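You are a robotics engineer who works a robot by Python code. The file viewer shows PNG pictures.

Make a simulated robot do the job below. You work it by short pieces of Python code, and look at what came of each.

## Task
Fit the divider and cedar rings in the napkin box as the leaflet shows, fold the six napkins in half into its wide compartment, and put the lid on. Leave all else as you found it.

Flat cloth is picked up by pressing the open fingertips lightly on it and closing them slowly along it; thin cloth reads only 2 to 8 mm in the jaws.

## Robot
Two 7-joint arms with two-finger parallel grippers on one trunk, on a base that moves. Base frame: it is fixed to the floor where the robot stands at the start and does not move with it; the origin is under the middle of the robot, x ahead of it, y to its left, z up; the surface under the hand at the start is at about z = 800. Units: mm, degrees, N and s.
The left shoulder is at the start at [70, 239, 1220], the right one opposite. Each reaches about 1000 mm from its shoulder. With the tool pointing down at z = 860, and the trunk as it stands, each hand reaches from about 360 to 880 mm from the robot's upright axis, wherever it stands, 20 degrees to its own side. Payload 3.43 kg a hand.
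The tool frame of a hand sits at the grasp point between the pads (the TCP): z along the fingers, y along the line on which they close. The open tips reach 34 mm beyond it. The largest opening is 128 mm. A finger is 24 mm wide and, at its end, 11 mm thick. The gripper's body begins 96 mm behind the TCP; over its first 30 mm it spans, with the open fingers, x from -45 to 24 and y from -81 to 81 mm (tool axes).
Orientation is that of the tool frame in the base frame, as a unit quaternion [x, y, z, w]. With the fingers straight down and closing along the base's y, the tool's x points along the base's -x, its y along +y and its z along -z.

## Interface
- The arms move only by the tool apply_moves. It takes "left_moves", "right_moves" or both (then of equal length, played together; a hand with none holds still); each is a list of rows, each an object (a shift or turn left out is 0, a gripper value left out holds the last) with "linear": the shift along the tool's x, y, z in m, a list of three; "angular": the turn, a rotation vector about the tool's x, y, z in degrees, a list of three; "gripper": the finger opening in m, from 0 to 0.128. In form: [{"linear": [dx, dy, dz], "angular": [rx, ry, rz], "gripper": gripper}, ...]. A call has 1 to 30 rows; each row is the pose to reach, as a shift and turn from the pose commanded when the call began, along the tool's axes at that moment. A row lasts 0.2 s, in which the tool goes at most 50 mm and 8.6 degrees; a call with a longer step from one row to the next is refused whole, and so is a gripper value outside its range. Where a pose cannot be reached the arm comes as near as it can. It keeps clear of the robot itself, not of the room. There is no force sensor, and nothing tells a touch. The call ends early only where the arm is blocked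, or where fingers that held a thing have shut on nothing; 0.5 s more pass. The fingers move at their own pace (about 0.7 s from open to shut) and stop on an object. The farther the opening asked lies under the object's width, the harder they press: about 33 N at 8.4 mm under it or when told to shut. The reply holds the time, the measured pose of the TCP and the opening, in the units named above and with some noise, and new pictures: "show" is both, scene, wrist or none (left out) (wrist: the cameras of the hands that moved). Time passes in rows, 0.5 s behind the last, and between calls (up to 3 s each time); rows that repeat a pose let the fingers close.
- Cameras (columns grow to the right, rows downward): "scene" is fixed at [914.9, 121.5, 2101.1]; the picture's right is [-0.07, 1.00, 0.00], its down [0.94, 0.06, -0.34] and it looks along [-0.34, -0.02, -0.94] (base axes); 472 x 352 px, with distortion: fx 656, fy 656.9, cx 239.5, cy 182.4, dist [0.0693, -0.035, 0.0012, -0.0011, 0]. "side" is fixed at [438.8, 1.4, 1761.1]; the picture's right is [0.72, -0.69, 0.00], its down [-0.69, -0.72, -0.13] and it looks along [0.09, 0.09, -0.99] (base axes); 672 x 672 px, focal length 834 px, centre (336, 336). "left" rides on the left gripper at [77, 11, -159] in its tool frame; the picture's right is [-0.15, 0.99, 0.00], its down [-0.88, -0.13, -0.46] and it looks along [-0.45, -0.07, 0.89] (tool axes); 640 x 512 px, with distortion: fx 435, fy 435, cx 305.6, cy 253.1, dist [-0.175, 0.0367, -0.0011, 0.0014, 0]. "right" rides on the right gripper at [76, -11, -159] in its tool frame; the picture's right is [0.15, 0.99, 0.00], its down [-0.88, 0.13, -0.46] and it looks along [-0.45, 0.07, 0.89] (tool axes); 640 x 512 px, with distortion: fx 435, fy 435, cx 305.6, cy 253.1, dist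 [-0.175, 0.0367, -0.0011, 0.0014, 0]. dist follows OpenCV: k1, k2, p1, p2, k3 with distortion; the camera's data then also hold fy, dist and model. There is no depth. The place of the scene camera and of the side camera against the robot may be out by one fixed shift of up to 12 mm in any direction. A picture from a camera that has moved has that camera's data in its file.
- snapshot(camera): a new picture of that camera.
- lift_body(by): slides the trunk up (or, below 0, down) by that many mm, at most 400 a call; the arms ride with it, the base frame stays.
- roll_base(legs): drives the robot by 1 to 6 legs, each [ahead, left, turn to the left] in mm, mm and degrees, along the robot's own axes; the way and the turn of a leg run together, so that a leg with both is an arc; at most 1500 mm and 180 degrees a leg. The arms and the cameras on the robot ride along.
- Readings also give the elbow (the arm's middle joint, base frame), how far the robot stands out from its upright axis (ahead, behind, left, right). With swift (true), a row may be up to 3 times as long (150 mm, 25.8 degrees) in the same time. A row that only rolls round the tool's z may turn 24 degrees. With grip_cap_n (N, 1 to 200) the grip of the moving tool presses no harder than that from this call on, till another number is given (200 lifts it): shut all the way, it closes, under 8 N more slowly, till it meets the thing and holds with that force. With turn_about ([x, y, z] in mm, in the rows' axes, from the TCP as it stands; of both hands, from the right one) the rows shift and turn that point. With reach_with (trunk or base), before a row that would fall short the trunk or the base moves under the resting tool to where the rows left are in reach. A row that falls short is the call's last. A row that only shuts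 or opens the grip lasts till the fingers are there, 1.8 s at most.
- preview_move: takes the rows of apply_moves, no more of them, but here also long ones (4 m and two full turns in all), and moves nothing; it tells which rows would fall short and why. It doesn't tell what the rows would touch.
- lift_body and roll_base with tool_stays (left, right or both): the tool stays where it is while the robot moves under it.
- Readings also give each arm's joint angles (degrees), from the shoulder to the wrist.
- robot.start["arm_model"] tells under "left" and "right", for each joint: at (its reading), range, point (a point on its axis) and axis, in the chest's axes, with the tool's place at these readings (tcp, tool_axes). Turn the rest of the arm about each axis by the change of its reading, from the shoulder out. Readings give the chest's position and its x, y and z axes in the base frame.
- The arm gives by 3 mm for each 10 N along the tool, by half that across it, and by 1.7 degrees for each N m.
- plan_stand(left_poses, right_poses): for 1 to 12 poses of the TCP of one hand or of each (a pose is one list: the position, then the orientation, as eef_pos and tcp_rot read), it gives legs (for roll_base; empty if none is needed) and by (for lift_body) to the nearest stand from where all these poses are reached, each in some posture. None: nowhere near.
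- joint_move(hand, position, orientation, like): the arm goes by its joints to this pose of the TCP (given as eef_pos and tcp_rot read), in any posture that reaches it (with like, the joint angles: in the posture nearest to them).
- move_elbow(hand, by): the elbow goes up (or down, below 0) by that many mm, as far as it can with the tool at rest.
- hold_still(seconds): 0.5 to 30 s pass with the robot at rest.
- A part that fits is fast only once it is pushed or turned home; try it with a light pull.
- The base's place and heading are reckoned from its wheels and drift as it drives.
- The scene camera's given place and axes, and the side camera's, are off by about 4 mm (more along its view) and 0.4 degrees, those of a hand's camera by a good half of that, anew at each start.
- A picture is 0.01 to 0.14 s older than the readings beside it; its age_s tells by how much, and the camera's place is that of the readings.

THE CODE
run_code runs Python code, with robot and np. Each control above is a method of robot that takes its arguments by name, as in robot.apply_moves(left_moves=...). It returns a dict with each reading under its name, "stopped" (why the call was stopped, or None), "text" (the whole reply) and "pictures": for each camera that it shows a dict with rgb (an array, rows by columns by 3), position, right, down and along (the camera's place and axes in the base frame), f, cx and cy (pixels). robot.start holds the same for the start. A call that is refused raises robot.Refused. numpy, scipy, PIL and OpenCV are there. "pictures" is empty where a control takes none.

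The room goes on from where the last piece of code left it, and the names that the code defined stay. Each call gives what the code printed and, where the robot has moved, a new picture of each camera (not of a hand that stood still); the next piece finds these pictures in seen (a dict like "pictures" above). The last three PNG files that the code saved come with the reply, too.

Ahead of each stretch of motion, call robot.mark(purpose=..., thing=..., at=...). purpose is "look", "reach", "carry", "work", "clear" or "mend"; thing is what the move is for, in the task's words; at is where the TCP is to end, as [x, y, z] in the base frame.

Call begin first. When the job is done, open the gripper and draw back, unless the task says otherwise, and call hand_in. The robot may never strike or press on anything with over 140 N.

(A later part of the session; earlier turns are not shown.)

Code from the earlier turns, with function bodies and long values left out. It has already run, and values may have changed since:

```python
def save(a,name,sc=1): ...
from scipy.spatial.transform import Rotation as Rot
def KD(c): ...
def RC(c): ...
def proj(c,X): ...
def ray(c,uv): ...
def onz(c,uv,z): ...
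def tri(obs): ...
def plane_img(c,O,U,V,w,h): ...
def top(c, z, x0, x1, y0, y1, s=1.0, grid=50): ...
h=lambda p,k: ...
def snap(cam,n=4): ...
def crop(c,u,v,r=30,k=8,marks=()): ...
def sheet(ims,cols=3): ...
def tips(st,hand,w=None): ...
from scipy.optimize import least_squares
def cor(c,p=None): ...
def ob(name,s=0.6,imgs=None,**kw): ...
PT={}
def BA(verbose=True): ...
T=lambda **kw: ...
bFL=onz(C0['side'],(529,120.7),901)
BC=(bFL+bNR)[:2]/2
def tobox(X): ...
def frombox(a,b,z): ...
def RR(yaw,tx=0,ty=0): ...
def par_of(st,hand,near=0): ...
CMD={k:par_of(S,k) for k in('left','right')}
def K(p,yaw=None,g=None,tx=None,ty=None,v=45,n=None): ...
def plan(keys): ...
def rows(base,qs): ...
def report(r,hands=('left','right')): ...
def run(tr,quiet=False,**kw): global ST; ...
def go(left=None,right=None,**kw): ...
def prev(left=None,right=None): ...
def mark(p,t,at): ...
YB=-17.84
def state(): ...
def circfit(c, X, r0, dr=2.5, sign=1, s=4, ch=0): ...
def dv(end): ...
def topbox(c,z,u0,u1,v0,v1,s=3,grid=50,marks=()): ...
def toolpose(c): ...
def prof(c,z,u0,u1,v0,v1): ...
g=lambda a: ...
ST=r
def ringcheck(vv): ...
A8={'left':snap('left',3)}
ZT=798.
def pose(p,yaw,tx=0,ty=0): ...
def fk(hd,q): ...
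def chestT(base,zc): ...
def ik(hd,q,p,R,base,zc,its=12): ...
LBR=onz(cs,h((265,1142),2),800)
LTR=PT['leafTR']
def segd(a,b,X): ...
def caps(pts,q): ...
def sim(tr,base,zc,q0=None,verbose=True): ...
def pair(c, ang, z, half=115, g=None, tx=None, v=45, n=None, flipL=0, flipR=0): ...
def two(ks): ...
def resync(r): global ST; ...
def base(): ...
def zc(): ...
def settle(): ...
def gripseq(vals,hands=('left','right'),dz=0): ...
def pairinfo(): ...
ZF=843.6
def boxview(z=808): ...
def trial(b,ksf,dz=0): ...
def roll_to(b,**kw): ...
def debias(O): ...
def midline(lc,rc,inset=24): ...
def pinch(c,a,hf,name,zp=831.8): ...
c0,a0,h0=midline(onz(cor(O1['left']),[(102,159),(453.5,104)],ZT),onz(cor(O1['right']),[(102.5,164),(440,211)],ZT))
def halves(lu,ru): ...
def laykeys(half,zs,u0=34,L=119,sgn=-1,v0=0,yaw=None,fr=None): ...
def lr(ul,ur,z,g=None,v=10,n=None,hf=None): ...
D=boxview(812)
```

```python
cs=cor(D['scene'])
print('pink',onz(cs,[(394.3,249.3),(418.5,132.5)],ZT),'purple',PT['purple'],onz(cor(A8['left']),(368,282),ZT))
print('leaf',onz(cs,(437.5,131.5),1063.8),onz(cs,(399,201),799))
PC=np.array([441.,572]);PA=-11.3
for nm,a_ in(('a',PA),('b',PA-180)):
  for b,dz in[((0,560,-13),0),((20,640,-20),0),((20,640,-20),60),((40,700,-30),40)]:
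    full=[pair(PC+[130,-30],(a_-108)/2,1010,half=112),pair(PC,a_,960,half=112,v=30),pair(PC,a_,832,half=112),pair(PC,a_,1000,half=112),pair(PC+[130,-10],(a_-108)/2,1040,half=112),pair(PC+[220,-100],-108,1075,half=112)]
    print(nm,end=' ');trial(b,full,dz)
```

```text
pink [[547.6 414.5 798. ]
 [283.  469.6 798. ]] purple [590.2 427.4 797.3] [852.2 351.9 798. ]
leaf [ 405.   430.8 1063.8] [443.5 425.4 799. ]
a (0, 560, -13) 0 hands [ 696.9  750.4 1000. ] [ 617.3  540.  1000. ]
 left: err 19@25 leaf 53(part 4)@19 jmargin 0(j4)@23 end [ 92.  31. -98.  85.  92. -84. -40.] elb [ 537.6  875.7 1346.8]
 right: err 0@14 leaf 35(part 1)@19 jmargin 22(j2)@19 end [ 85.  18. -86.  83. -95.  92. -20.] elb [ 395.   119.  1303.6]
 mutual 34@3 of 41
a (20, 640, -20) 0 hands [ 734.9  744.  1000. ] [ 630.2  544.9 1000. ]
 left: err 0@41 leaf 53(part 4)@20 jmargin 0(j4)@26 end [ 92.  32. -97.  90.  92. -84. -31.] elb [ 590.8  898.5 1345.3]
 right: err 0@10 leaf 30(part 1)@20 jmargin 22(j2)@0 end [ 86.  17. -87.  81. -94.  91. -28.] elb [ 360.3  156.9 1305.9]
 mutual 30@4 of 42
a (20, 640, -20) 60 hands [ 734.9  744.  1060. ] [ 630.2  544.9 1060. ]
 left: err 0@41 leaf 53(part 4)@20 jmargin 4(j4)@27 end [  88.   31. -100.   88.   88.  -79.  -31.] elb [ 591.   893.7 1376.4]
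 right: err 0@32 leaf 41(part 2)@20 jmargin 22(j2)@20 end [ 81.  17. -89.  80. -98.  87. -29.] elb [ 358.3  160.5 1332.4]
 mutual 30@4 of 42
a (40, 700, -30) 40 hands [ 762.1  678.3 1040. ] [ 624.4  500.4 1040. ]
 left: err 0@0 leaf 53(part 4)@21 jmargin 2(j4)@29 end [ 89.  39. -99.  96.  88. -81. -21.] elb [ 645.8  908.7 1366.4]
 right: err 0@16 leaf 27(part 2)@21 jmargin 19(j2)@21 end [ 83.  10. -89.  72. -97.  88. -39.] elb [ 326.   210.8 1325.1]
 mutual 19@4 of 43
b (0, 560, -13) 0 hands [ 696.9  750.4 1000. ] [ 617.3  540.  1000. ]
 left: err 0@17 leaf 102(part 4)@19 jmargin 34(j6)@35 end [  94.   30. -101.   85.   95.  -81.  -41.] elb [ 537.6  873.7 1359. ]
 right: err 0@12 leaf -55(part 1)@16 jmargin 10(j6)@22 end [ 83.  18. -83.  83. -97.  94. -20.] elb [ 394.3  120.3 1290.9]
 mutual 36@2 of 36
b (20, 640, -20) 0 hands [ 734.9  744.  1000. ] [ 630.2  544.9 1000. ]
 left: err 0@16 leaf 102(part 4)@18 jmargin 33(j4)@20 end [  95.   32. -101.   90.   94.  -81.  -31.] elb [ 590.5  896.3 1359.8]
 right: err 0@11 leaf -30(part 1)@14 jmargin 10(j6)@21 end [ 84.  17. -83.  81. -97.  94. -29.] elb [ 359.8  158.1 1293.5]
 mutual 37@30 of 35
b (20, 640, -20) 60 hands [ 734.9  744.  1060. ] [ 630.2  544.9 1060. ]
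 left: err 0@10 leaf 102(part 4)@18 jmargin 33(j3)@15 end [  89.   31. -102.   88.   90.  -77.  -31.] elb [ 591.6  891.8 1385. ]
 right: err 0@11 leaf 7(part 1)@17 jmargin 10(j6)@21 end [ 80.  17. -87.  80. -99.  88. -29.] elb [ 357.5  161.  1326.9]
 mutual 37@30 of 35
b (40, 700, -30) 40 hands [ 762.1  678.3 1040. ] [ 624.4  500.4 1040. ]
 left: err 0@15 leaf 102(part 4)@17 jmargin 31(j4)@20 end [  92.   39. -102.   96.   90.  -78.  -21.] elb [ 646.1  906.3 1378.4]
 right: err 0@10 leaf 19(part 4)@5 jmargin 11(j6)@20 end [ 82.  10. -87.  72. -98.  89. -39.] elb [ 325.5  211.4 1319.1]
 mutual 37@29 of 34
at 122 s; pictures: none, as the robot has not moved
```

```python
def elb(hd,q,by):
    q=np.array(q,float);x0,R0_,pts,_=fk(hd,q);z0=pts[3][2]
    for it in range(300):
        x,Rx,pts,axs=fk(hd,q)
        if pts[3][2]-z0>=by:break
        J=np.vstack([np.cross(axs,x-pts).T/300,axs.T]);n=np.linalg.svd(J)[2][-1]
        dz=fk(hd,q+n*0.1)[2][3][2]-pts[3][2]
        e=np.r_[(x0-x)/300,Rot.from_matrix(R0_@Rx.T).as_rotvec()]
        q=q+np.sign(dz)*n*0.7+np.degrees(np.linalg.pinv(J)@e)
    return q
def trial(b,ksf,dz=0,up=(0,0)):
    sv={k:v_.copy() for k,v_ in CMD.items()};b0=base()
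    try:
        Rz=Rot.from_euler('z',b[2]-b0[2],degrees=True)
        for hd in CMD: CMD[hd][:3]=Rz.apply(CMD[hd][:3]-[b0[0],b0[1],0])+[b[0],b[1],dz];CMD[hd][3]+=b[2]-b0[2]
        q0={hd:elb(hd,ST[hd+'_joint angles'],e) for hd,e in zip(('left','right'),up)}
        print(b,dz,up,'hands',CMD['left'][:3],CMD['right'][:3]);return sim(plan(two(ksf)),np.array(b,float),zc()+dz,q0)
    finally: CMD.update(sv)
LEAF=np.array([LBR+(LTR-LBR)*a+(np.array([405,431,1063.8])-LTR)*b for a in np.linspace(0,1,16) for b in np.linspace(0,1,25)])
a_=PA
for b,dz,up in[((-20,600,-13),0,(0,90)),((-20,600,-13),50,(0,90)),((-30,640,-15),30,(0,90)),((-40,560,-13),30,(0,90))]:
    full=[pair(PC+[130,-10],(a_-108)/2,1010,half=112),pair(PC,a_,960,half=112,v=30),pair(PC,a_,832,half=112),pair(PC,a_,1000,half=112),pair(PC+[130,-10],(a_-108)/2,1040,half=112),pair(PC+[220,-100],-108,1075,half=112)]
    trial(b,full,dz,up)
```

```text
(-20, 600, -13) 0 (0, 90) hands [ 676.9  790.4 1000. ] [ 597.3  580.  1000. ]
 left: err 0@0 leaf 50(part 4)@19 jmargin 4(j4)@25 end [ 92.  24. -97.  77.  93. -84. -43.] elb [ 525.9  869.3 1344. ]
 right: err 0@14 leaf 60(part 2)@19 jmargin 20(j2)@0 end [  99.   18. -110.   79.  -78.   75.  -27.] elb [ 371.8  158.2 1392.1]
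 mutual 37@3 of 41
(-20, 600, -13) 50 (0, 90) hands [ 676.9  790.4 1050. ] [ 597.3  580.  1050. ]
 left: err 0@25 leaf 50(part 4)@19 jmargin 7(j4)@25 end [ 88.  24. -99.  76.  91. -80. -43.] elb [ 526.1  865.6 1368.2]
 right: err 0@6 leaf 64(part 2)@19 jmargin 20(j2)@0 end [  95.   17. -112.   78.  -80.   71.  -27.] elb [ 376.7  161.7 1413.2]
 mutual 37@3 of 41
(-30, 640, -15) 30 (0, 90) hands [ 673.1  806.  1030. ] [ 586.2  598.5 1030. ]
 left: err 0@15 leaf 50(part 4)@19 jmargin 10(j4)@25 end [ 89.  21. -98.  72.  92. -82. -43.] elb [ 526.3  867.8 1356.7]
 right: err 0@31 leaf 56(part 2)@19 jmargin 20(j2)@0 end [  96.   17. -111.   73.  -78.   74.  -34.] elb [ 351.4  189.4 1399. ]
 mutual 36@3 of 41
(-40, 560, -13) 30 (0, 90) hands [ 656.9  750.4 1030. ] [ 577.3  540.  1030. ]
 left: err 0@15 leaf 50(part 4)@19 jmargin 4(j4)@25 end [ 90.  27. -99.  75.  92. -81. -48.] elb [ 502.6  851.9 1360.3]
 right: err 0@1 leaf 54(part 2)@19 jmargin 15(j2)@19 end [  96.   12. -110.   72.  -78.   74.  -27.] elb [ 372.7  159.5 1398. ]
 mutual 35@3 of 41
at 122 s; pictures: none, as the robot has not moved
```

```python
mark('reach','pink napkin',[331,594,833])
ST=robot.move_elbow(hand='right',by=90);report(ST,['right'])
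roll_to((-45,640,-15))
ks=[pair(PC+[130,15],-62,1020,half=118,g=50),pair(PC+[10,10],PA,985,half=112,v=35)]
sim(plan(two(ks+[pair(PC,PA,832,half=112)])),base(),zc());prev(**two(ks+[pair(PC,PA,832,half=112)]))
W1={k:snap(k,2) for k in('left','right')}
save(np.hstack([top(cor(W1[k]),ZT,200,1150,300,1100,0.85) for k in W1]),'a.png')
```

```text
right [ 523.6  -89.5 1001.4 -107.7   -0.2    0.1   29.9] err [ 0.5  1.4  1.4  0.2 -0.2  0.1] j [  92.   -3. -109.   75.  -83.   72.   -6.] elb [358.0, -373.0, 1341.0]
t 123.4 stopped None base [-94.4, -102.2, -10.1] chest [-90.1, -100.3, 1337.4]
left [ 671.9  799.6 1001.6 -113.9    0.4    0.2   30.2] err [0. 0. 0. 0. 0. 0.] j [  89.   49. -104.   92.   89.  -76.  -54.] elb [474.9, 1065.0, 1325.0]
right [ 580.3  596.  1001.6 -113.8   -0.1    0.2   29.9] err [0. 0. 0. 0. 0. 0.] j [  92.   -3. -109.   75.  -84.   72.   -6.] elb [386.0, 333.0, 1341.0]
t 128.0 stopped None base [-39.3, 653.9, -16.4] chest [-31.2, 650.8, 1337.3]
 left: err 0@15 leaf 51(part 4)@20 jmargin 11(j4)@14 end [  67.   21. -112.  119.   55.  -76.  112.] elb [ 485.1  881.3 1163.3]
 right: err 0@10 leaf 45(part 2)@20 jmargin 20(j2)@0 end [  76.    0. -113.   70.  -96.   63. -111.] elb [ 361.5  315.  1221.4]
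 mutual 41@2 of 21
21 every row is in reach
at 128 s; pictures: scene, right, left, side, a.png
```

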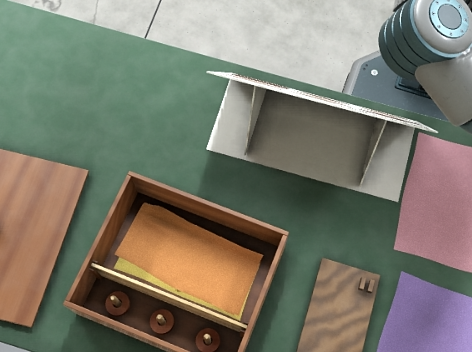

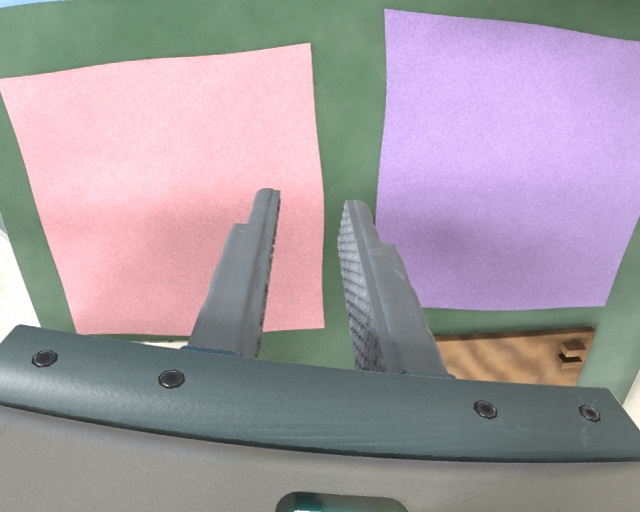

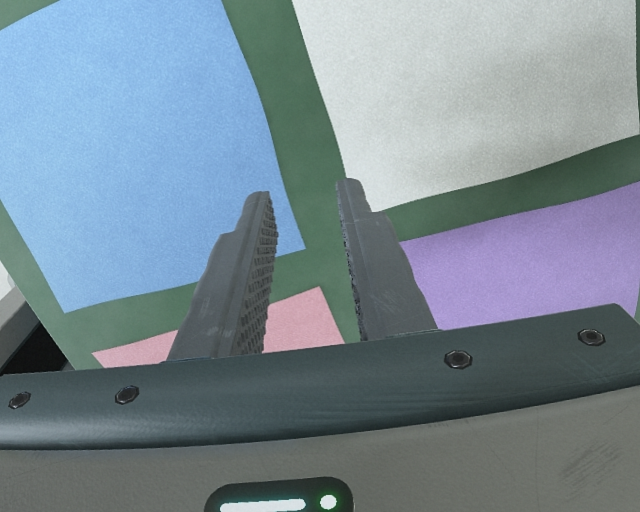

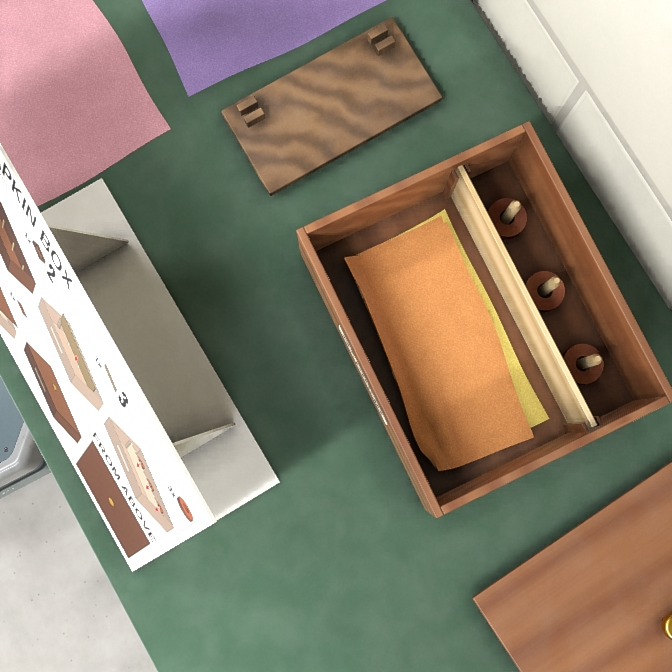

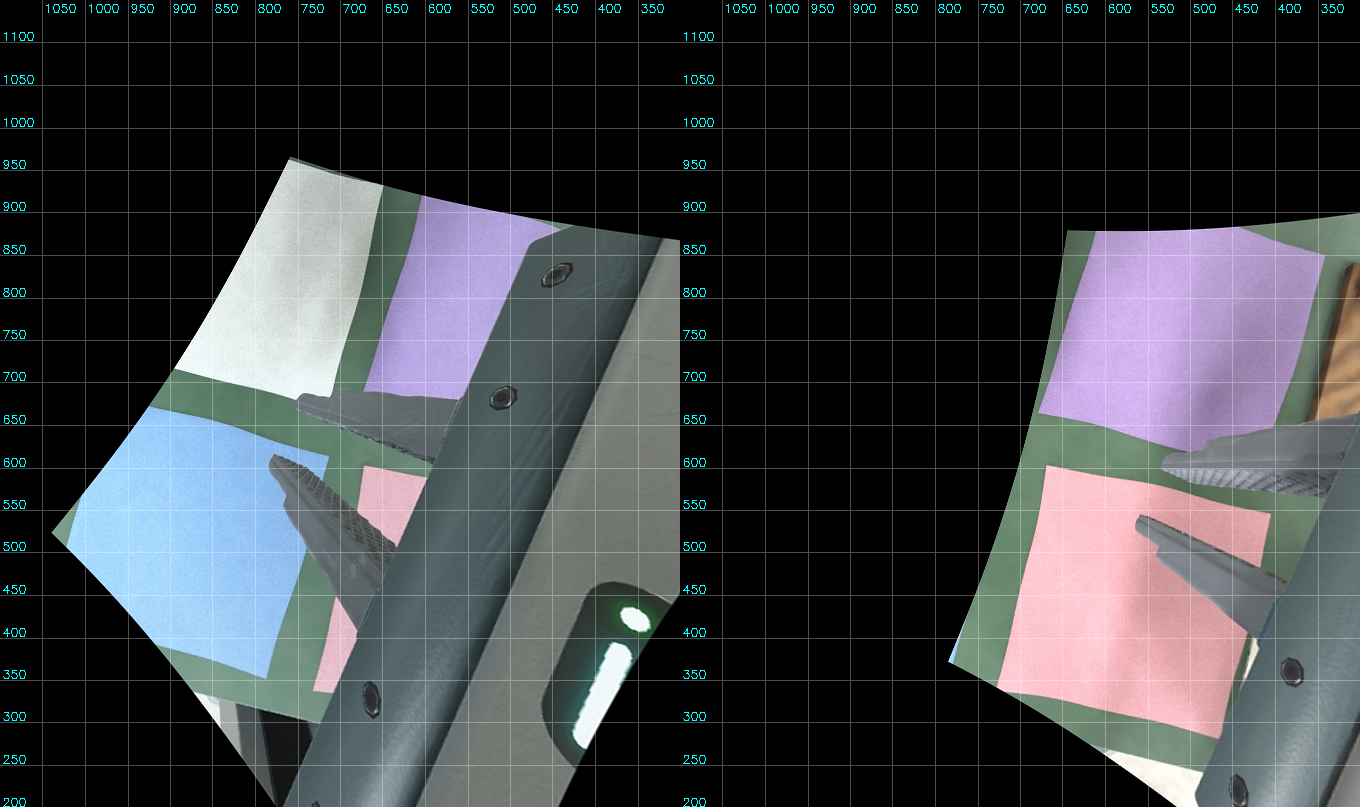

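```python
cl,cr=cor(W1['left']),cor(W1['right'])
pk=onz(cr,[(310,43),(76,333),(324,328)],ZT);pl=onz(cl,[(319,287),(92,353)],ZT);print(pk,pl)
BLU=onz(cl,[(65,312),(305,249)],ZT);PUR=onz(cr,[(385,9),(605,305)],ZT);print('blue NR,FR',BLU,'purple NL,FR',PUR)
c0,a0,h0=midline([pl[1],pk[1]],[pk[0],pk[2]]);print(c0,a0,h0)
def clear():
    Rc,tc=chestT(base(),zc())
    for hd in CMD:
        pts=fk(hd,ST[hd+'_joint angles'])[2]@Rc.T+tc
        print(hd,'leaflet clearance',[round(segd(a,b,LEAF)-r) for a,b,r in caps(pts,CMD[hd])])
go(**two([pair(c0+[130,15],-62,1020,half=120,g=50),pair(c0+[12,10],a0,975,half=h0,v=38),pair(c0,a0,900,half=h0,v=30,tx=0)]));clear()
O1={k:snap(k,2) for k in('left','right')}
```

```text
[[603.4 668.7 798. ]
 [280.7 467.  798. ]
 [545.7 404.8 798. ]] [[602.3 670.9 798. ]
 [338.6 731.4 798. ]]
blue NR,FR [[353.8 787.6 798. ]
 [613.  713.  798. ]] purple NL,FR [[665.6 678.6 798. ]
 [851.1 341.5 798. ]]
corners [[339.0, 731.0], [281.0, 467.0]] [[603.0, 669.0], [546.0, 405.0]] sides 272.2 270.6 270.2
[442.1 568. ] -13.26156798935798 112.10794684986854
rows 19
left [333.2 594.3 900.2 -13.2   0.2  -0.   50.2] err [ 0.2  0.6  0.2  0.   0.2 -0. ] j [  72.   22. -108.  128.   61.  -82.  114.] elb [504.0, 879.0, 1200.0]
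right [551.1 543.4 899.8 -13.2   0.4   0.1  49. ] err [-0.1  1.1 -0.2  0.   0.4  0.1] j [  83.    3. -111.   79.  -94.   68. -105.] elb [370.0, 289.0, 1271.0]
t 132.9 stopped None base [-39.3, 654.1, -16.4] chest [-32.0, 651.1, 1337.3]
left leaflet clearance [415, 401, 149, 108, 65, 155, 160, 94]
right leaflet clearance [147, 129, 95, 125, 118, 113, 207, 160]
at 133 s; pictures: scene, right, left, side
```

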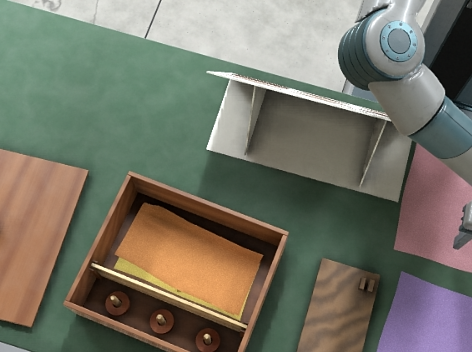

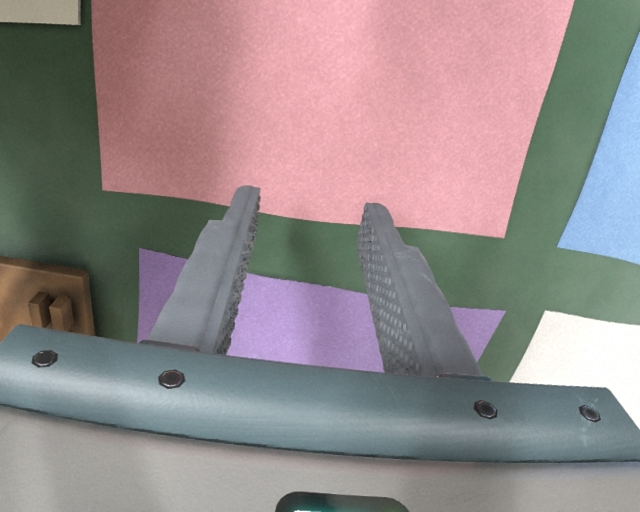

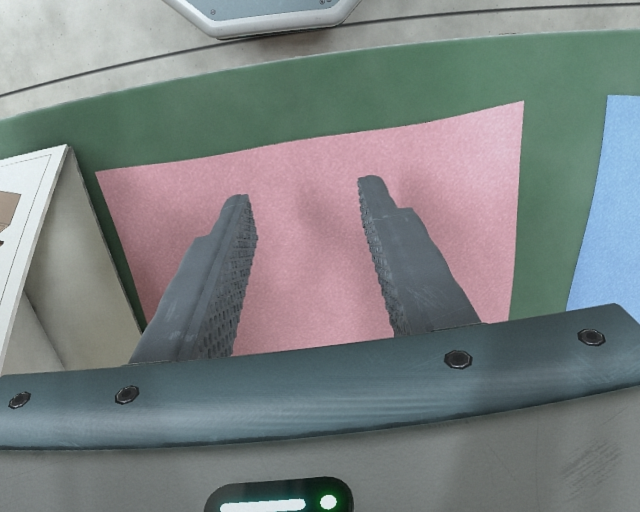

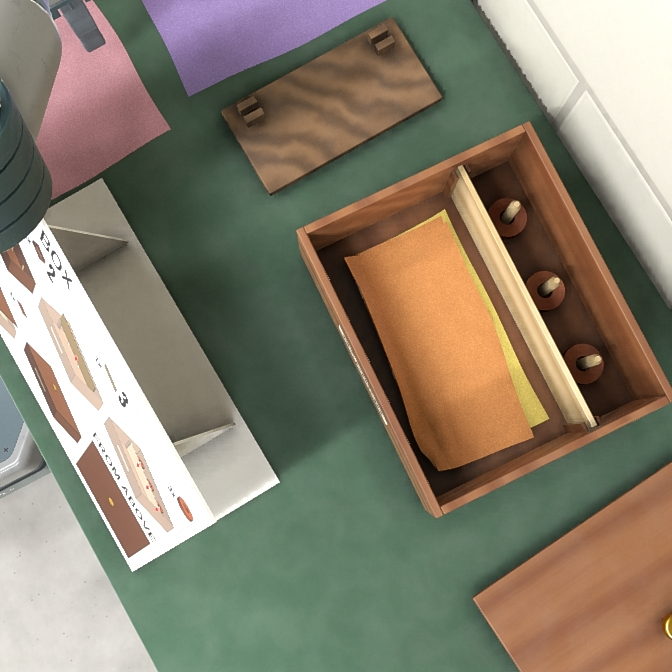

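```python
def debias(O):
    for hd in O:
        e=toolpose(O[hd])-CMD[hd][:6];print(hd,'bias',e);CMD[hd][:3]+=e[:3];CMD[hd][3:6]+=0.7*e[3:6]
def pinch(c,a,hf,name,zp=831.8):
    mark('reach',name,pair(c,a,zp,half=hf)[0]['p'])
    ks=[pair(c,a,850,half=hf,g=50,tx=0,v=25),pair(c,a,zp,half=hf,v=6)];ks[-1][1]['p'][2]+=0.6
    go(**two(ks))
    mark('work',name,CMD['left'][:3])
    gripseq([45,40,35,30,25,20,15,0]);clear()
debias(O1)
cl,cr=cor(O1['left']),cor(O1['right'])
PUR=onz(cr,[(139,248),(505,311)],ZT);print('purple NR NL',PUR,'blue FR, white NR',onz(cr,[(557,247),(546,311)],ZT),'blue NR',onz(cl,(608,95),ZT))
c0,a0,h0=midline(onz(cl,[(96,172),(523.5,101)],ZT),onz(cr,[(102.5,190),(505.5,238.5)],ZT));print(c0,a0,h0)
pinch(c0,a0,h0,'pink napkin')
```

```text
left bias [0.2 0.5 0.3 0.1 0.2 0.1]
right bias [ 0.   0.9 -0.1  0.   0.3  0.1]
purple NR NL [[591.1 422.  798. ]
 [666.3 681.1 798. ]] blue FR, white NR [[615.2 713.5 798. ]
 [670.2 715.1 798. ]] blue NR [354.1 787.6 798. ]
corners [[283.0, 469.0], [340.0, 732.0]] [[547.0, 407.0], [605.0, 673.0]] sides 271.5 269.4 272.1
[443.9 570.4] -12.740167435781563 111.76402229869001
rows 7
left [335.8 594.3 835.  -12.7   0.    0.   50.2] err [ 0.9 -0.7  3.2 -0.   0.   0. ] j [  66.   22. -111.  120.   55.  -78.  111.] elb [489.0, 881.0, 1163.0]
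right [553.  546.3 835.4 -12.7  -0.   -0.2  49. ] err [ 0.1  0.6  3.  -0.  -0.  -0.2] j [  76.    1. -113.   72.  -97.   64. -108.] elb [365.0, 307.0, 1226.0]
t 134.8 stopped None base [-39.3, 654.0, -16.4] chest [-33.5, 651.3, 1338.4]
rows 8
left [335.2 593.8 835.  -12.9   0.    0.    1.9] err [ 0.3 -1.2  3.2 -0.1  0.   0. ] j [  66.   21. -111.  120.   55.  -78.  111.] elb [489.0, 880.0, 1162.0]
right [553.2 546.7 835.4 -12.7  -0.   -0.3   6.7] err [ 0.3  1.   3.  -0.  -0.  -0.3] j [  76.    1. -113.   72.  -97.   64. -108.] elb [365.0, 308.0, 1226.0]
t 142.8 stopped None base [-39.3, 654.1, -16.4] chest [-33.5, 651.4, 1338.1]
left leaflet clearance [406, 390, 126, 95, 51, 136, 137, 121]
right leaflet clearance [103, 85, 47, 125, 148, 125, 215, 205]
at 143 s; pictures: scene, right, left, side
```

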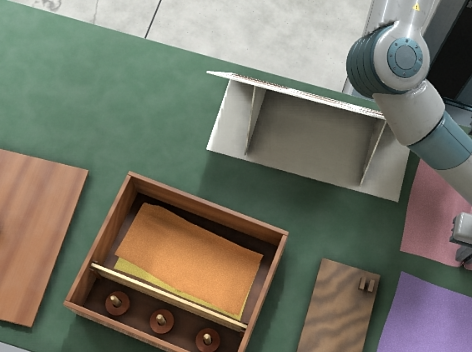

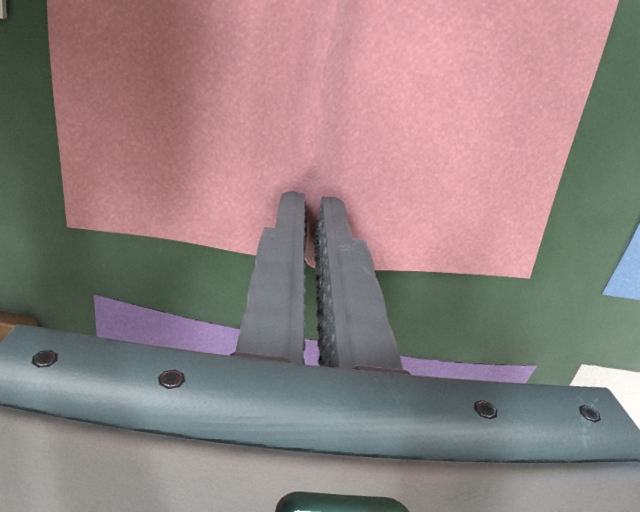

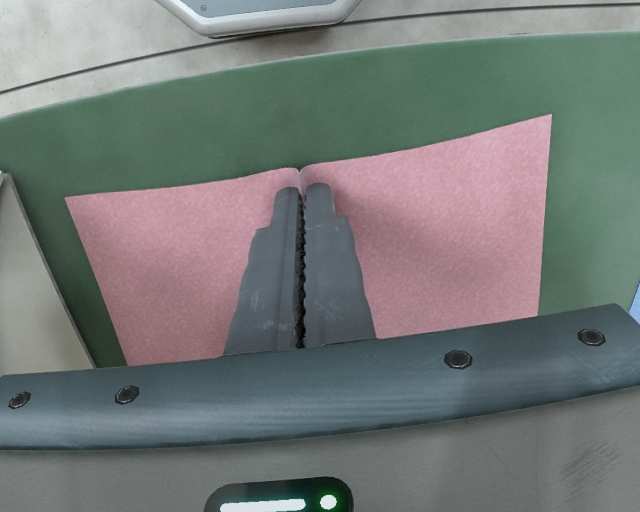

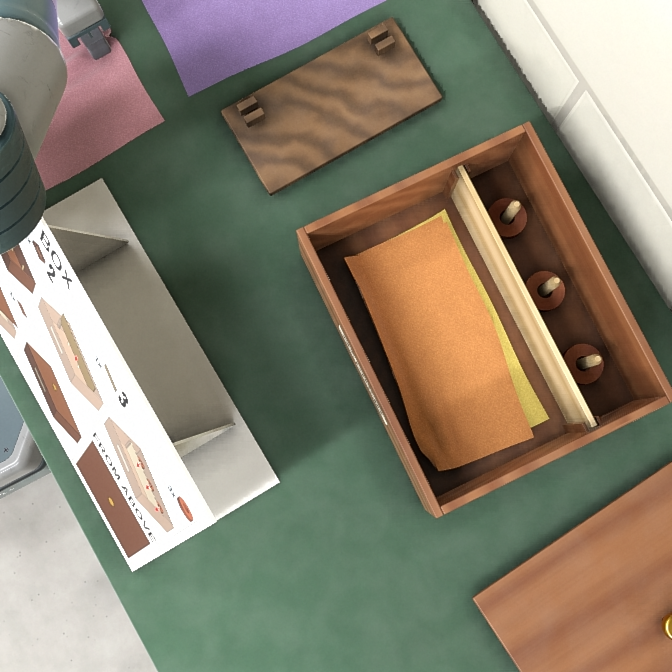

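```python
halves([(65,198),(552,114)],[(67,227),(530,278)])
mark('work','pink napkin',[*CMD['left'][:2],1000])
go(**two([pair(c0,a0,845,half=h0,v=5),pair(c0,a0,880,half=h0,v=14),pair(c0,a0,955,half=h0,v=26),pair(c0+[35,5],a0-8,1010,half=h0,v=26)]))
UC=np.array([759.,519]);UA=-106.2
def trial2(b,pre,post,dz=0):
    sv={k:v_.copy() for k,v_ in CMD.items()};b0=base()
    try:
        q0={hd:ST[hd+'_joint angles'] for hd in CMD}
        if pre:
            tr=plan(two(pre));q0=sim(tr,b0,zc(),verbose=False)
            for hd in CMD: CMD[hd]=tr[hd][-1].copy()
        Rz=Rot.from_euler('z',b[2]-b0[2],degrees=True)
        for hd in CMD: CMD[hd][:3]=Rz.apply(CMD[hd][:3]-[b0[0],b0[1],0])+[b[0],b[1],dz];CMD[hd][3]+=b[2]-b0[2]
        print(b,dz,'hands',CMD['left'][:3],CMD['right'][:3]);return sim(plan(two(post)),np.array(b,float),zc()+dz,q0)
    finally: CMD.update(sv)
pre=[pair([560,540],-70,1060,half=h0),pair([590,480],-106,1075,half=h0)]
post=[pair(frombox(28,0,0),YB-90,1075,half=112),pair(frombox(36,0,0),YB-90,965,half=112),pair(frombox(-100,0,0),YB-90,850,half=112),pair(frombox(-90,0,0),YB-90,1000,half=112),pair(UC+[-10,-60],UA,990,half=112),pair(UC,UA,900,half=112),pair(UC,UA,832,half=112)]
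for b in[(85,400,-13),(80,380,-10),(95,430,-13),(75,360,-8)]: trial2(b,pre,post)
```

```text
left [[24.1, -118.2], [29.6, 119.2]]
right [[-24.1, -124.0], [-19.0, 125.3]]
rows 12
left [ 375.4  614.4 1010.3  -20.7   -0.1    0.     1.9] err [ 1.  -0.5  0.3  0.  -0.1  0. ] j [  84.   28. -100.  132.   77.  -84.  101.] elb [521.0, 915.0, 1289.0]
right [ 583.3  536.1 1010.4  -20.4   -0.    -0.1    1.8] err [-0.1  0.3  0.4  0.3 -0.  -0.1] j [  91.    4. -105.   78.  -87.   75. -102.] elb [374.0, 281.0, 1333.0]
t 145.8 stopped None base [-39.3, 654.1, -16.4] chest [-31.7, 650.8, 1337.2]
(85, 400, -13) 0 hands [ 747.9  372.6 1075. ] [ 699.1  154.5 1075. ]
 left: err 0@8 leaf 140(part 4)@19 jmargin 7(j2)@11 end [  74.   45. -107.   76.   85.  -60.  -59.] elb [ 570.4  819.2 1238.1]
 right: err 0@17 leaf 119(part 0)@40 jmargin 8(j2)@40 end [  72.  -15. -111.   44.  -90.   66.  -25.] elb [ 501.9  199.1 1203.3]
 mutual 49@1 of 41
(80, 380, -10) 0 hands [ 743.4  387.3 1075. ] [ 706.1  166.9 1075. ]
 left: err 0@21 leaf 135(part 0)@16 jmargin 5(j2)@11 end [  74.   42. -106.   72.   86.  -61.  -63.] elb [ 553.7  803.  1233.2]
 right: err 0@8 leaf 122(part 0)@40 jmargin 9(j2)@40 end [  73.  -14. -111.   44.  -90.   66.  -23.] elb [ 508.3  192.6 1203.5]
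 mutual 48@2 of 41
(95, 430, -13) 0 hands [ 757.9  402.6 1075. ] [ 709.1  184.5 1075. ]
 left: err 4@11 leaf 140(part 4)@19 jmargin 0(j2)@11 end [  74.   43. -107.   79.   83.  -61.  -54.] elb [ 586.5  837.1 1236.9]
 right: err 0@17 leaf 127(part 0)@40 jmargin 14(j2)@40 end [  74.   -9. -112.   53.  -92.   65.  -21.] elb [ 516.6  188.  1208.9]
 mutual 49@1 of 41
(75, 360, -8) 0 hands [ 737.8  390.5 1075. ] [ 708.2  168.9 1075. ]
 left: err 0@21 leaf 132(part 0)@16 jmargin 5(j2)@11 end [  73.   40. -105.   68.   87.  -62.  -67.] elb [ 539.9  786.5 1229.7]
 right: err 0@8 leaf 122(part 0)@40 jmargin 9(j2)@40 end [  72.  -14. -111.   42.  -90.   66.  -23.] elb [ 508.4  191.8 1202.3]
 mutual 48@3 of 41
at 146 s; pictures: scene, right, left, side
```

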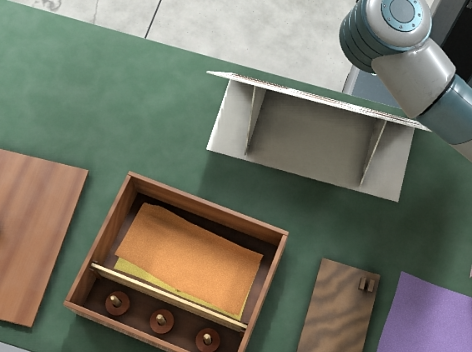

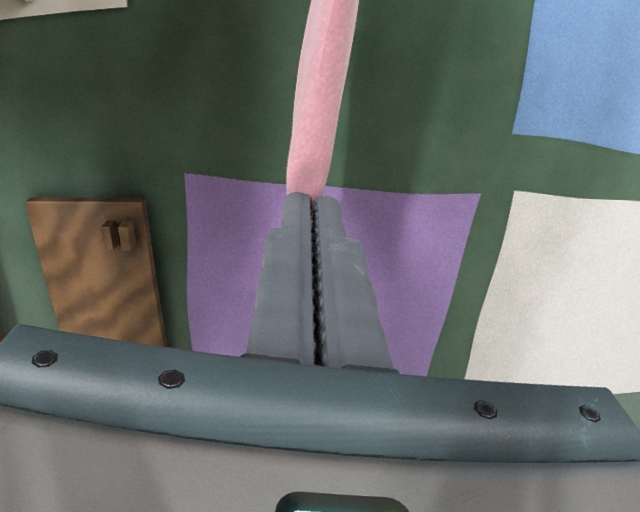

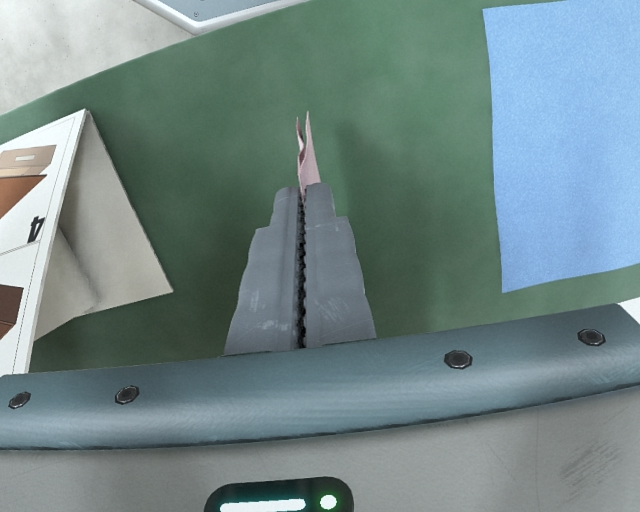

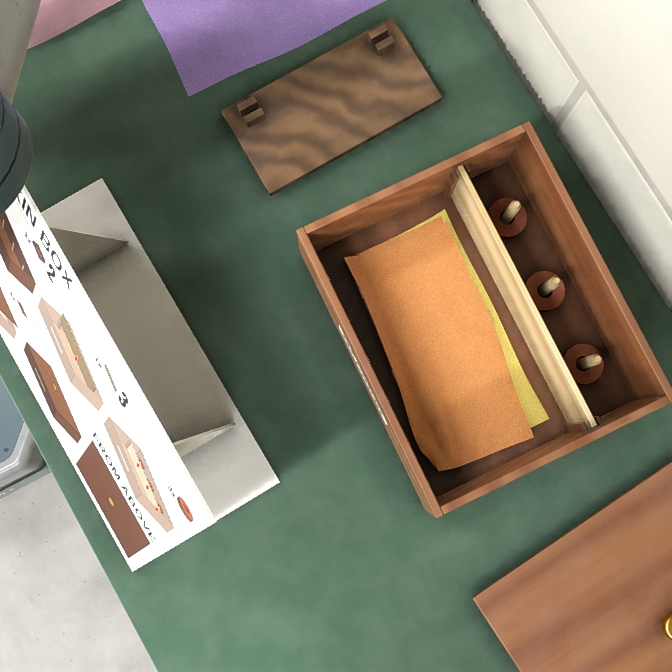

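```python
mark('carry','pink napkin',frombox(-85,h0,860))
pre=[pair([555,545],-68,1062,half=h0,v=35),pair([585,470],-108,1082,half=h0,v=35)]
sim(plan(two(pre)),base(),zc())
go(**two(pre))
def keep_pair(fn):
    # base move with a held cloth: shift the commanded poses rigidly
    b0=base();old={k:v_.copy() for k,v_ in CMD.items()};fn();
    print('pair before/after',np.linalg.norm(old['left'][:2]-old['right'][:2]).round(1),np.linalg.norm(CMD['left'][:2]-CMD['right'][:2]).round(1))
keep_pair(lambda:roll_to((78,385,-12.5)))
```

```text
left: err 0@12 leaf 113(part 4)@0 jmargin 14(j4)@0 end [ 93.  25. -97.  88.  93. -84. -29.] elb [ 520.9  898.4 1351.2]
 right: err 0@11 leaf 129(part 4)@12 jmargin 28(j2)@0 end [  99.   24. -107.   89.  -81.   77.  -26.] elb [ 299.3  149.5 1391.2]
 mutual 34@3 of 13
rows 13
left [ 619.7  576.  1082.  -108.    -0.4    0.1    1.9] err [ 0.2 -0.3  0.   0.  -0.4  0.1] j [ 93.  26. -97.  91.  92. -84. -27.] elb [524.0, 903.0, 1354.0]
right [ 550.1  363.3 1082.  -108.     0.     0.2    1.8] err [-0.4 -0.4  0.   0.   0.   0.2] j [ 100.   25. -109.   92.  -81.   76.  -24.] elb [299.0, 144.0, 1400.0]
t 150.7 stopped None base [-39.3, 654.0, -16.4] chest [-31.3, 650.1, 1337.0]
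left [ 739.4  342.8 1081.2 -104.3    0.2    0.1    1.9] err [0. 0. 0. 0. 0. 0.] j [ 93.  26. -97.  90.  92. -84. -28.] elb [623.0, 663.0, 1353.0]
right [ 683.5  126.4 1081.1 -104.3    0.1    0.1    1.8] err [ 0.  0.  0.  0. -0. -0.] j [ 100.   25. -109.   92.  -81.   76.  -24.] elb [447.0, -107.0, 1399.0]
t 153.3 stopped None base [81.3, 380.2, -12.8] chest [85.1, 375.5, 1337.0]
pair before/after 223.5 223.5
at 154 s; pictures: scene, right, left, side
```

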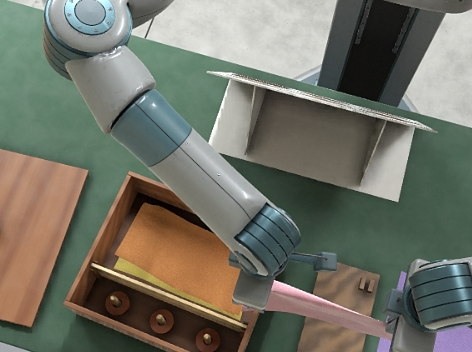

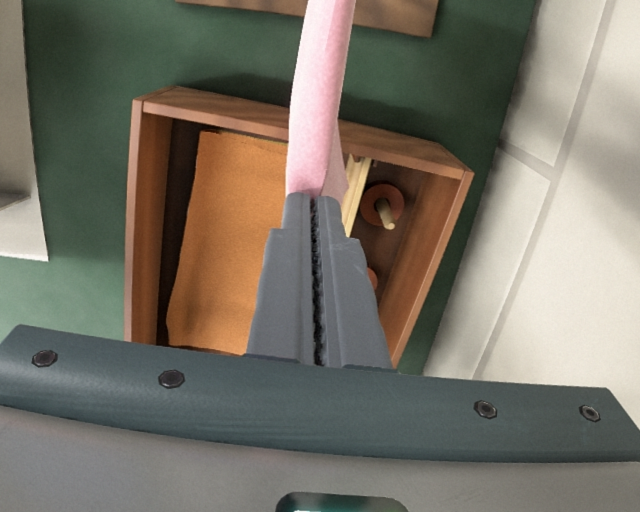

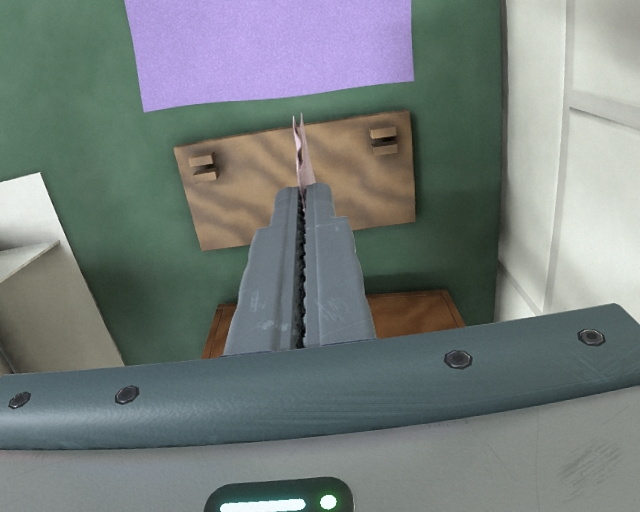

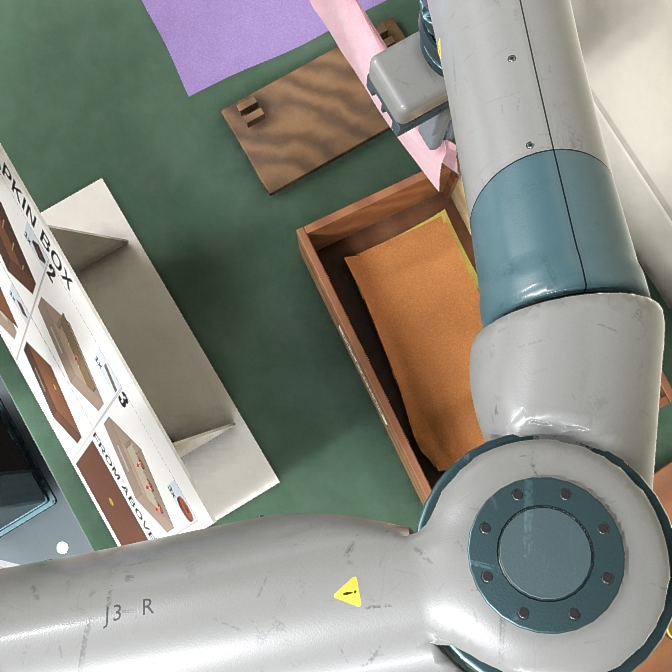

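```python
W2={k:snap(k,2) for k in('left','right')};cl,cr=cor(W2['left']),cor(W2['right'])
DR=np.zeros(3)
def fitdrift(true,odo):
    global DR
    true=np.array(true)[:,:2];odo=np.array(odo)[:,:2]
    f=lambda q:((true-BC)@Rot.from_euler('z',q[2],degrees=True).as_matrix()[:2,:2].T+BC+q[:2]-odo).ravel()
    DR=least_squares(f,np.zeros(3)).x;print('drift',DR.round(2).tolist(),'res',f(DR))
def od(X):
    X=np.array(X,float);X[:2]=Rot.from_euler('z',DR[2],degrees=True).as_matrix()[:2,:2]@(X[:2]-BC)+BC+DR[:2];return X
def fb(a,b,z): return od(frombox(a,b,z))
def tcam(c):
    c=cor(c)
    if c['name'] in('scene','side'): return c
    Ri=Rot.from_euler('z',-DR[2],degrees=True);o=dict(c);B=np.r_[BC,0]
    o['position']=Ri.apply(c['position']-B-np.r_[DR[:2],0])+B
    for k in('right','down','along'): o[k]=Ri.apply(c[k])
    return o
def boxview(z=808):
    D={k:snap(k,2) for k in('side','scene','left','right')}
    save(sheet([topbox(tcam(D[k]),z,-160,70,-180,180,1.9,50) for k in D],2),'a.png');return D
fitdrift([PT['bNLo'],bFL,PT['purple'],[852.2,351.9,0]],[*onz(cr,[(133,98),(474,171)],901.4),*onz(cl,[(144,111),(414,80)],ZT)])
YO=YB-90+DR[2]
ks=[pair(fb(22,30,0),YO,1078,half=h0,v=35,tx=0),pair(fb(26,0,0),YO,1058,half=h0,v=20),pair(fb(35,0,0),YO,994,half=h0,v=22)]
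sim(plan(two(ks+laykeys(h0,ZF+8,fr=fb,yaw=YO))),base(),zc());prev(**two(ks+laykeys(h0,ZF+8,fr=fb,yaw=YO)))
```

```text
drift [-5.82, -9.74, -0.74] res [-0.2  1.9  0.9  0.3 -1.  -1.2  0.3 -1. ]
 left: err 0@23 leaf 140(part 0)@26 jmargin 9(j2)@13 end [  74.   -7. -107.   70.   80.  -70.  -15.] elb [ 575.5  429.6 1213.2]
 right: err 0@16 leaf 161(part 4)@26 jmargin 27(j3)@26 end [  83.   54. -120.  101. -103.   56.  -32.] elb [ 285.6 -250.7 1288.5]
 mutual 48@1 of 27
27 every row is in reach
at 154 s; pictures: scene, side
```

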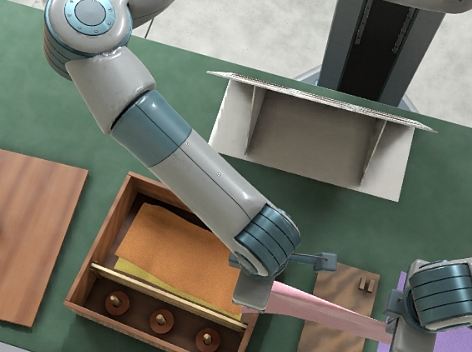

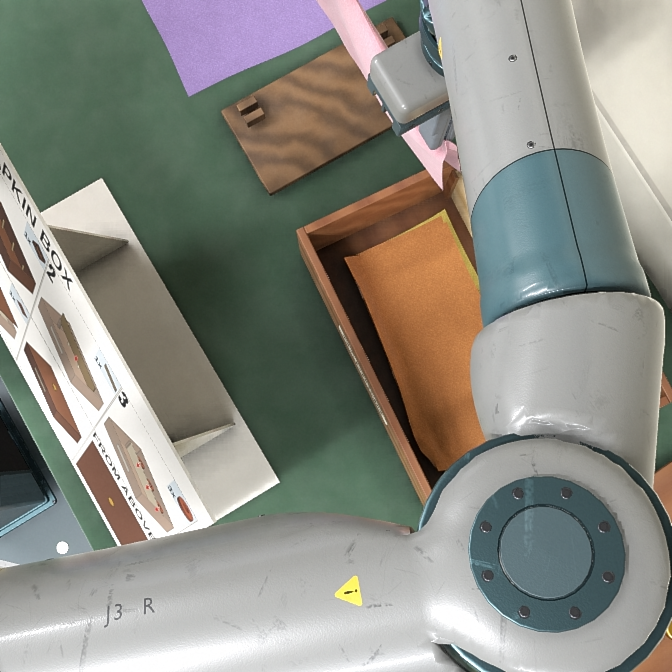

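```python
go(**two(ks));D=boxview(814)
```

```text
rows 12
left [ 701.    75.7  994.8 -108.6   -0.2   -0.1    1.9] err [-0.4  0.6  0.8  0.  -0.2 -0.1] j [ 84. -12. -98.  50.  89. -81. -34.] elb [573.0, 391.0, 1287.0]
right [ 629.8 -135.2  993.6 -108.4   -0.    -0.2    1.8] err [-0.4  1.5 -0.4  0.2 -0.  -0.2] j [  94.   49. -113.   88.  -87.   70.  -47.] elb [323.0, -234.0, 1346.0]
t 157.6 stopped None base [81.3, 380.2, -12.7] chest [83.7, 374.0, 1336.3]
at 158 s; pictures: scene, right, left, side, a.png
```

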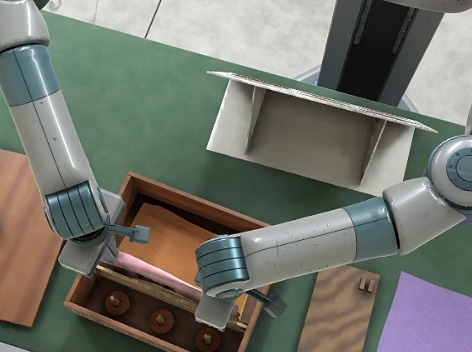

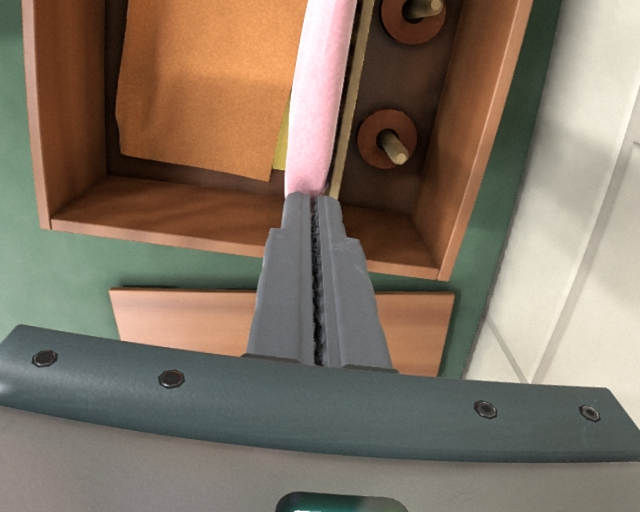

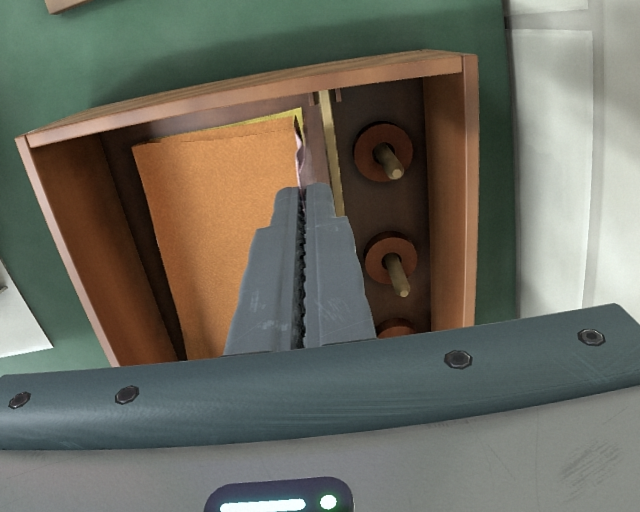

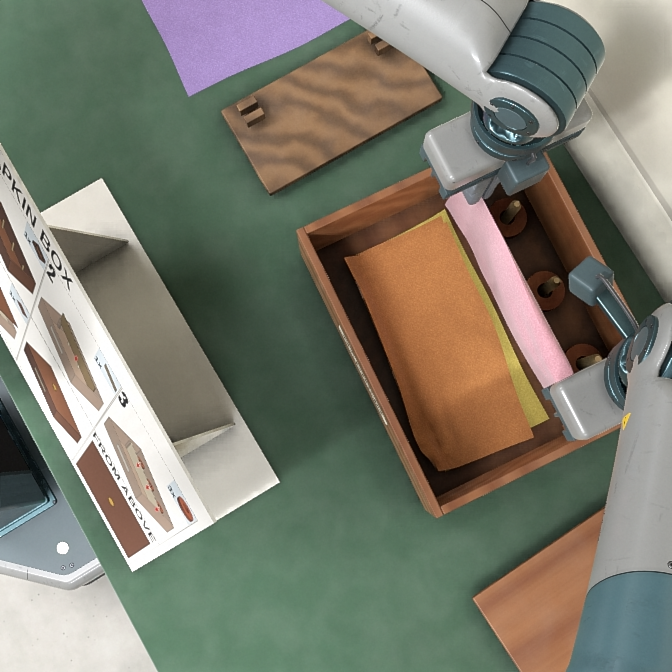

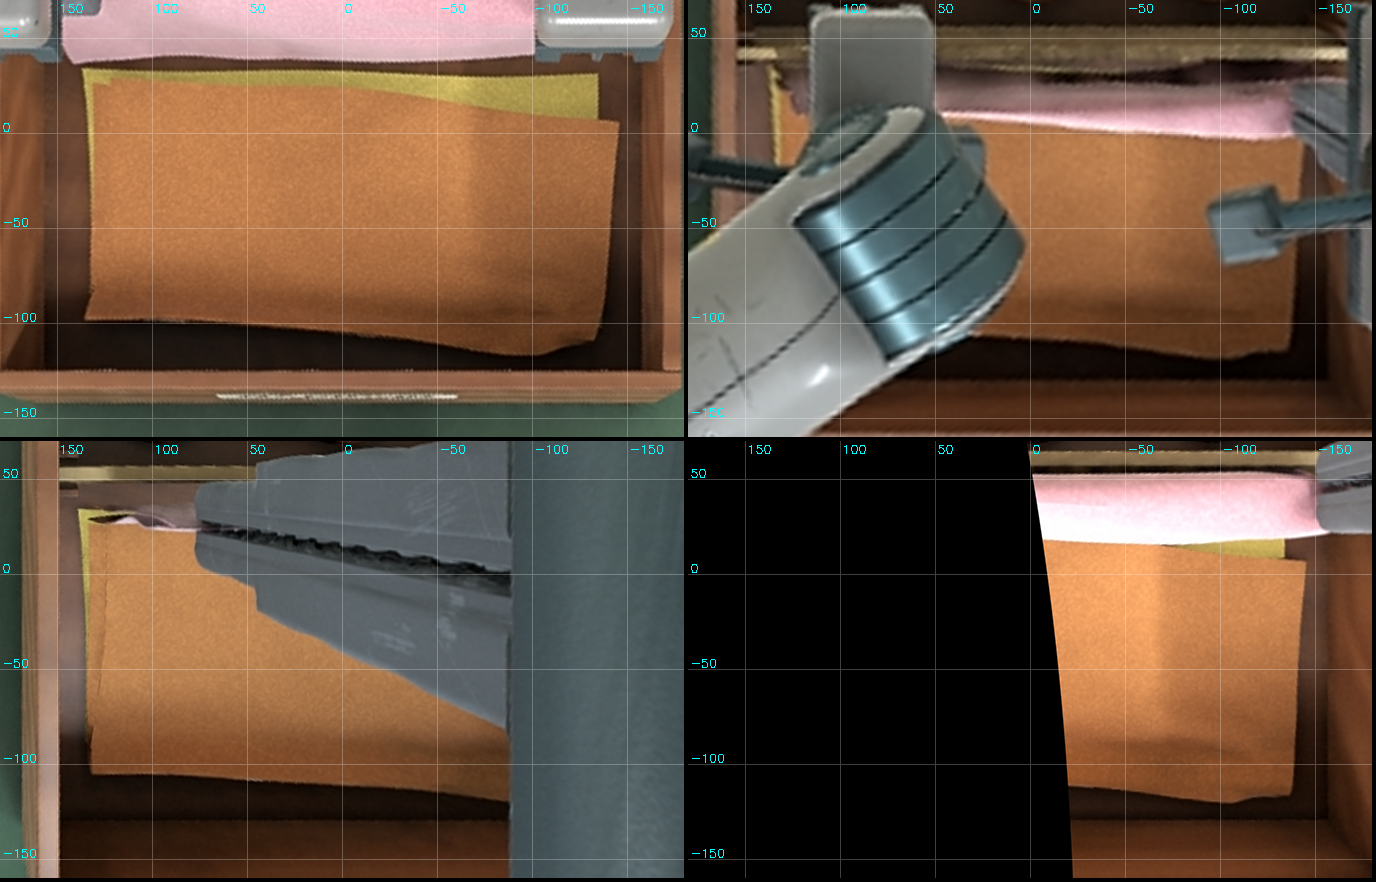

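```python
tl,tr_,ts=tcam(D['left']),tcam(D['right']),tcam(D['side'])
for n,o in(('orange fold L',[(tl,(132,146)),(ts,(344,257))]),('orange free R',[(tr_,(271,181)),(ts,(533,437))]),('orange fold R',[(tr_,(120,152)),(ts,(440,470))])):
    X,e=tri(o);print(n,tobox(X),e)
def lay2(half,z0,z1,u0=34,Ls=(119,119),v0=0):
    ks=[]
    for i in range(8):
        kk=[]
        for L,sg in zip(Ls,(1,-1)):
            s,hh=[(0,L+1),(17,L-9),(37,L-27),(58,L-48),(78,L-69),(98,L-90),(L-8,13),(L-2,7)][i]
            kk.append(K(fb(u0-s,v0+sg*half,z0+(z1-z0)*s/L+hh),YO,v=17))
        ks.append(tuple(kk))
    return ks
mark('work','pink napkin',fb(-84,h0,860))
go(**two(lay2(h0,ZF+2,ZF+9,35,(119,124))));D=boxview(816)
```

```text
orange fold L [-98.8 133.8 825.1] [0.4, 0.4]
orange free R [   8.2 -147.2  803.8] [1.0, 1.0]
orange fold R [-108.5 -130.8  832.7] [0.6, 0.6]
rows 15
left [ 589.6  113.2  860.2 -108.6   -0.3    0.1    1.9] err [-0.9  0.8  0.7  0.  -0.3  0.1] j [  75.   -6. -107.   72.   79.  -70.  -14.] elb [578.0, 434.0, 1216.0]
right [ 514.1  -96.   859.7 -108.4   -0.    -0.2    1.8] err [-0.5  1.9  0.2  0.2 -0.  -0.2] j [  83.   54. -119.  104. -105.   57.  -30.] elb [281.0, -254.0, 1288.0]
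t 161.2 stopped None base [81.3, 380.2, -12.7] chest [82.9, 374.2, 1337.4]
at 161 s; pictures: scene, right, left, side, a.png
```

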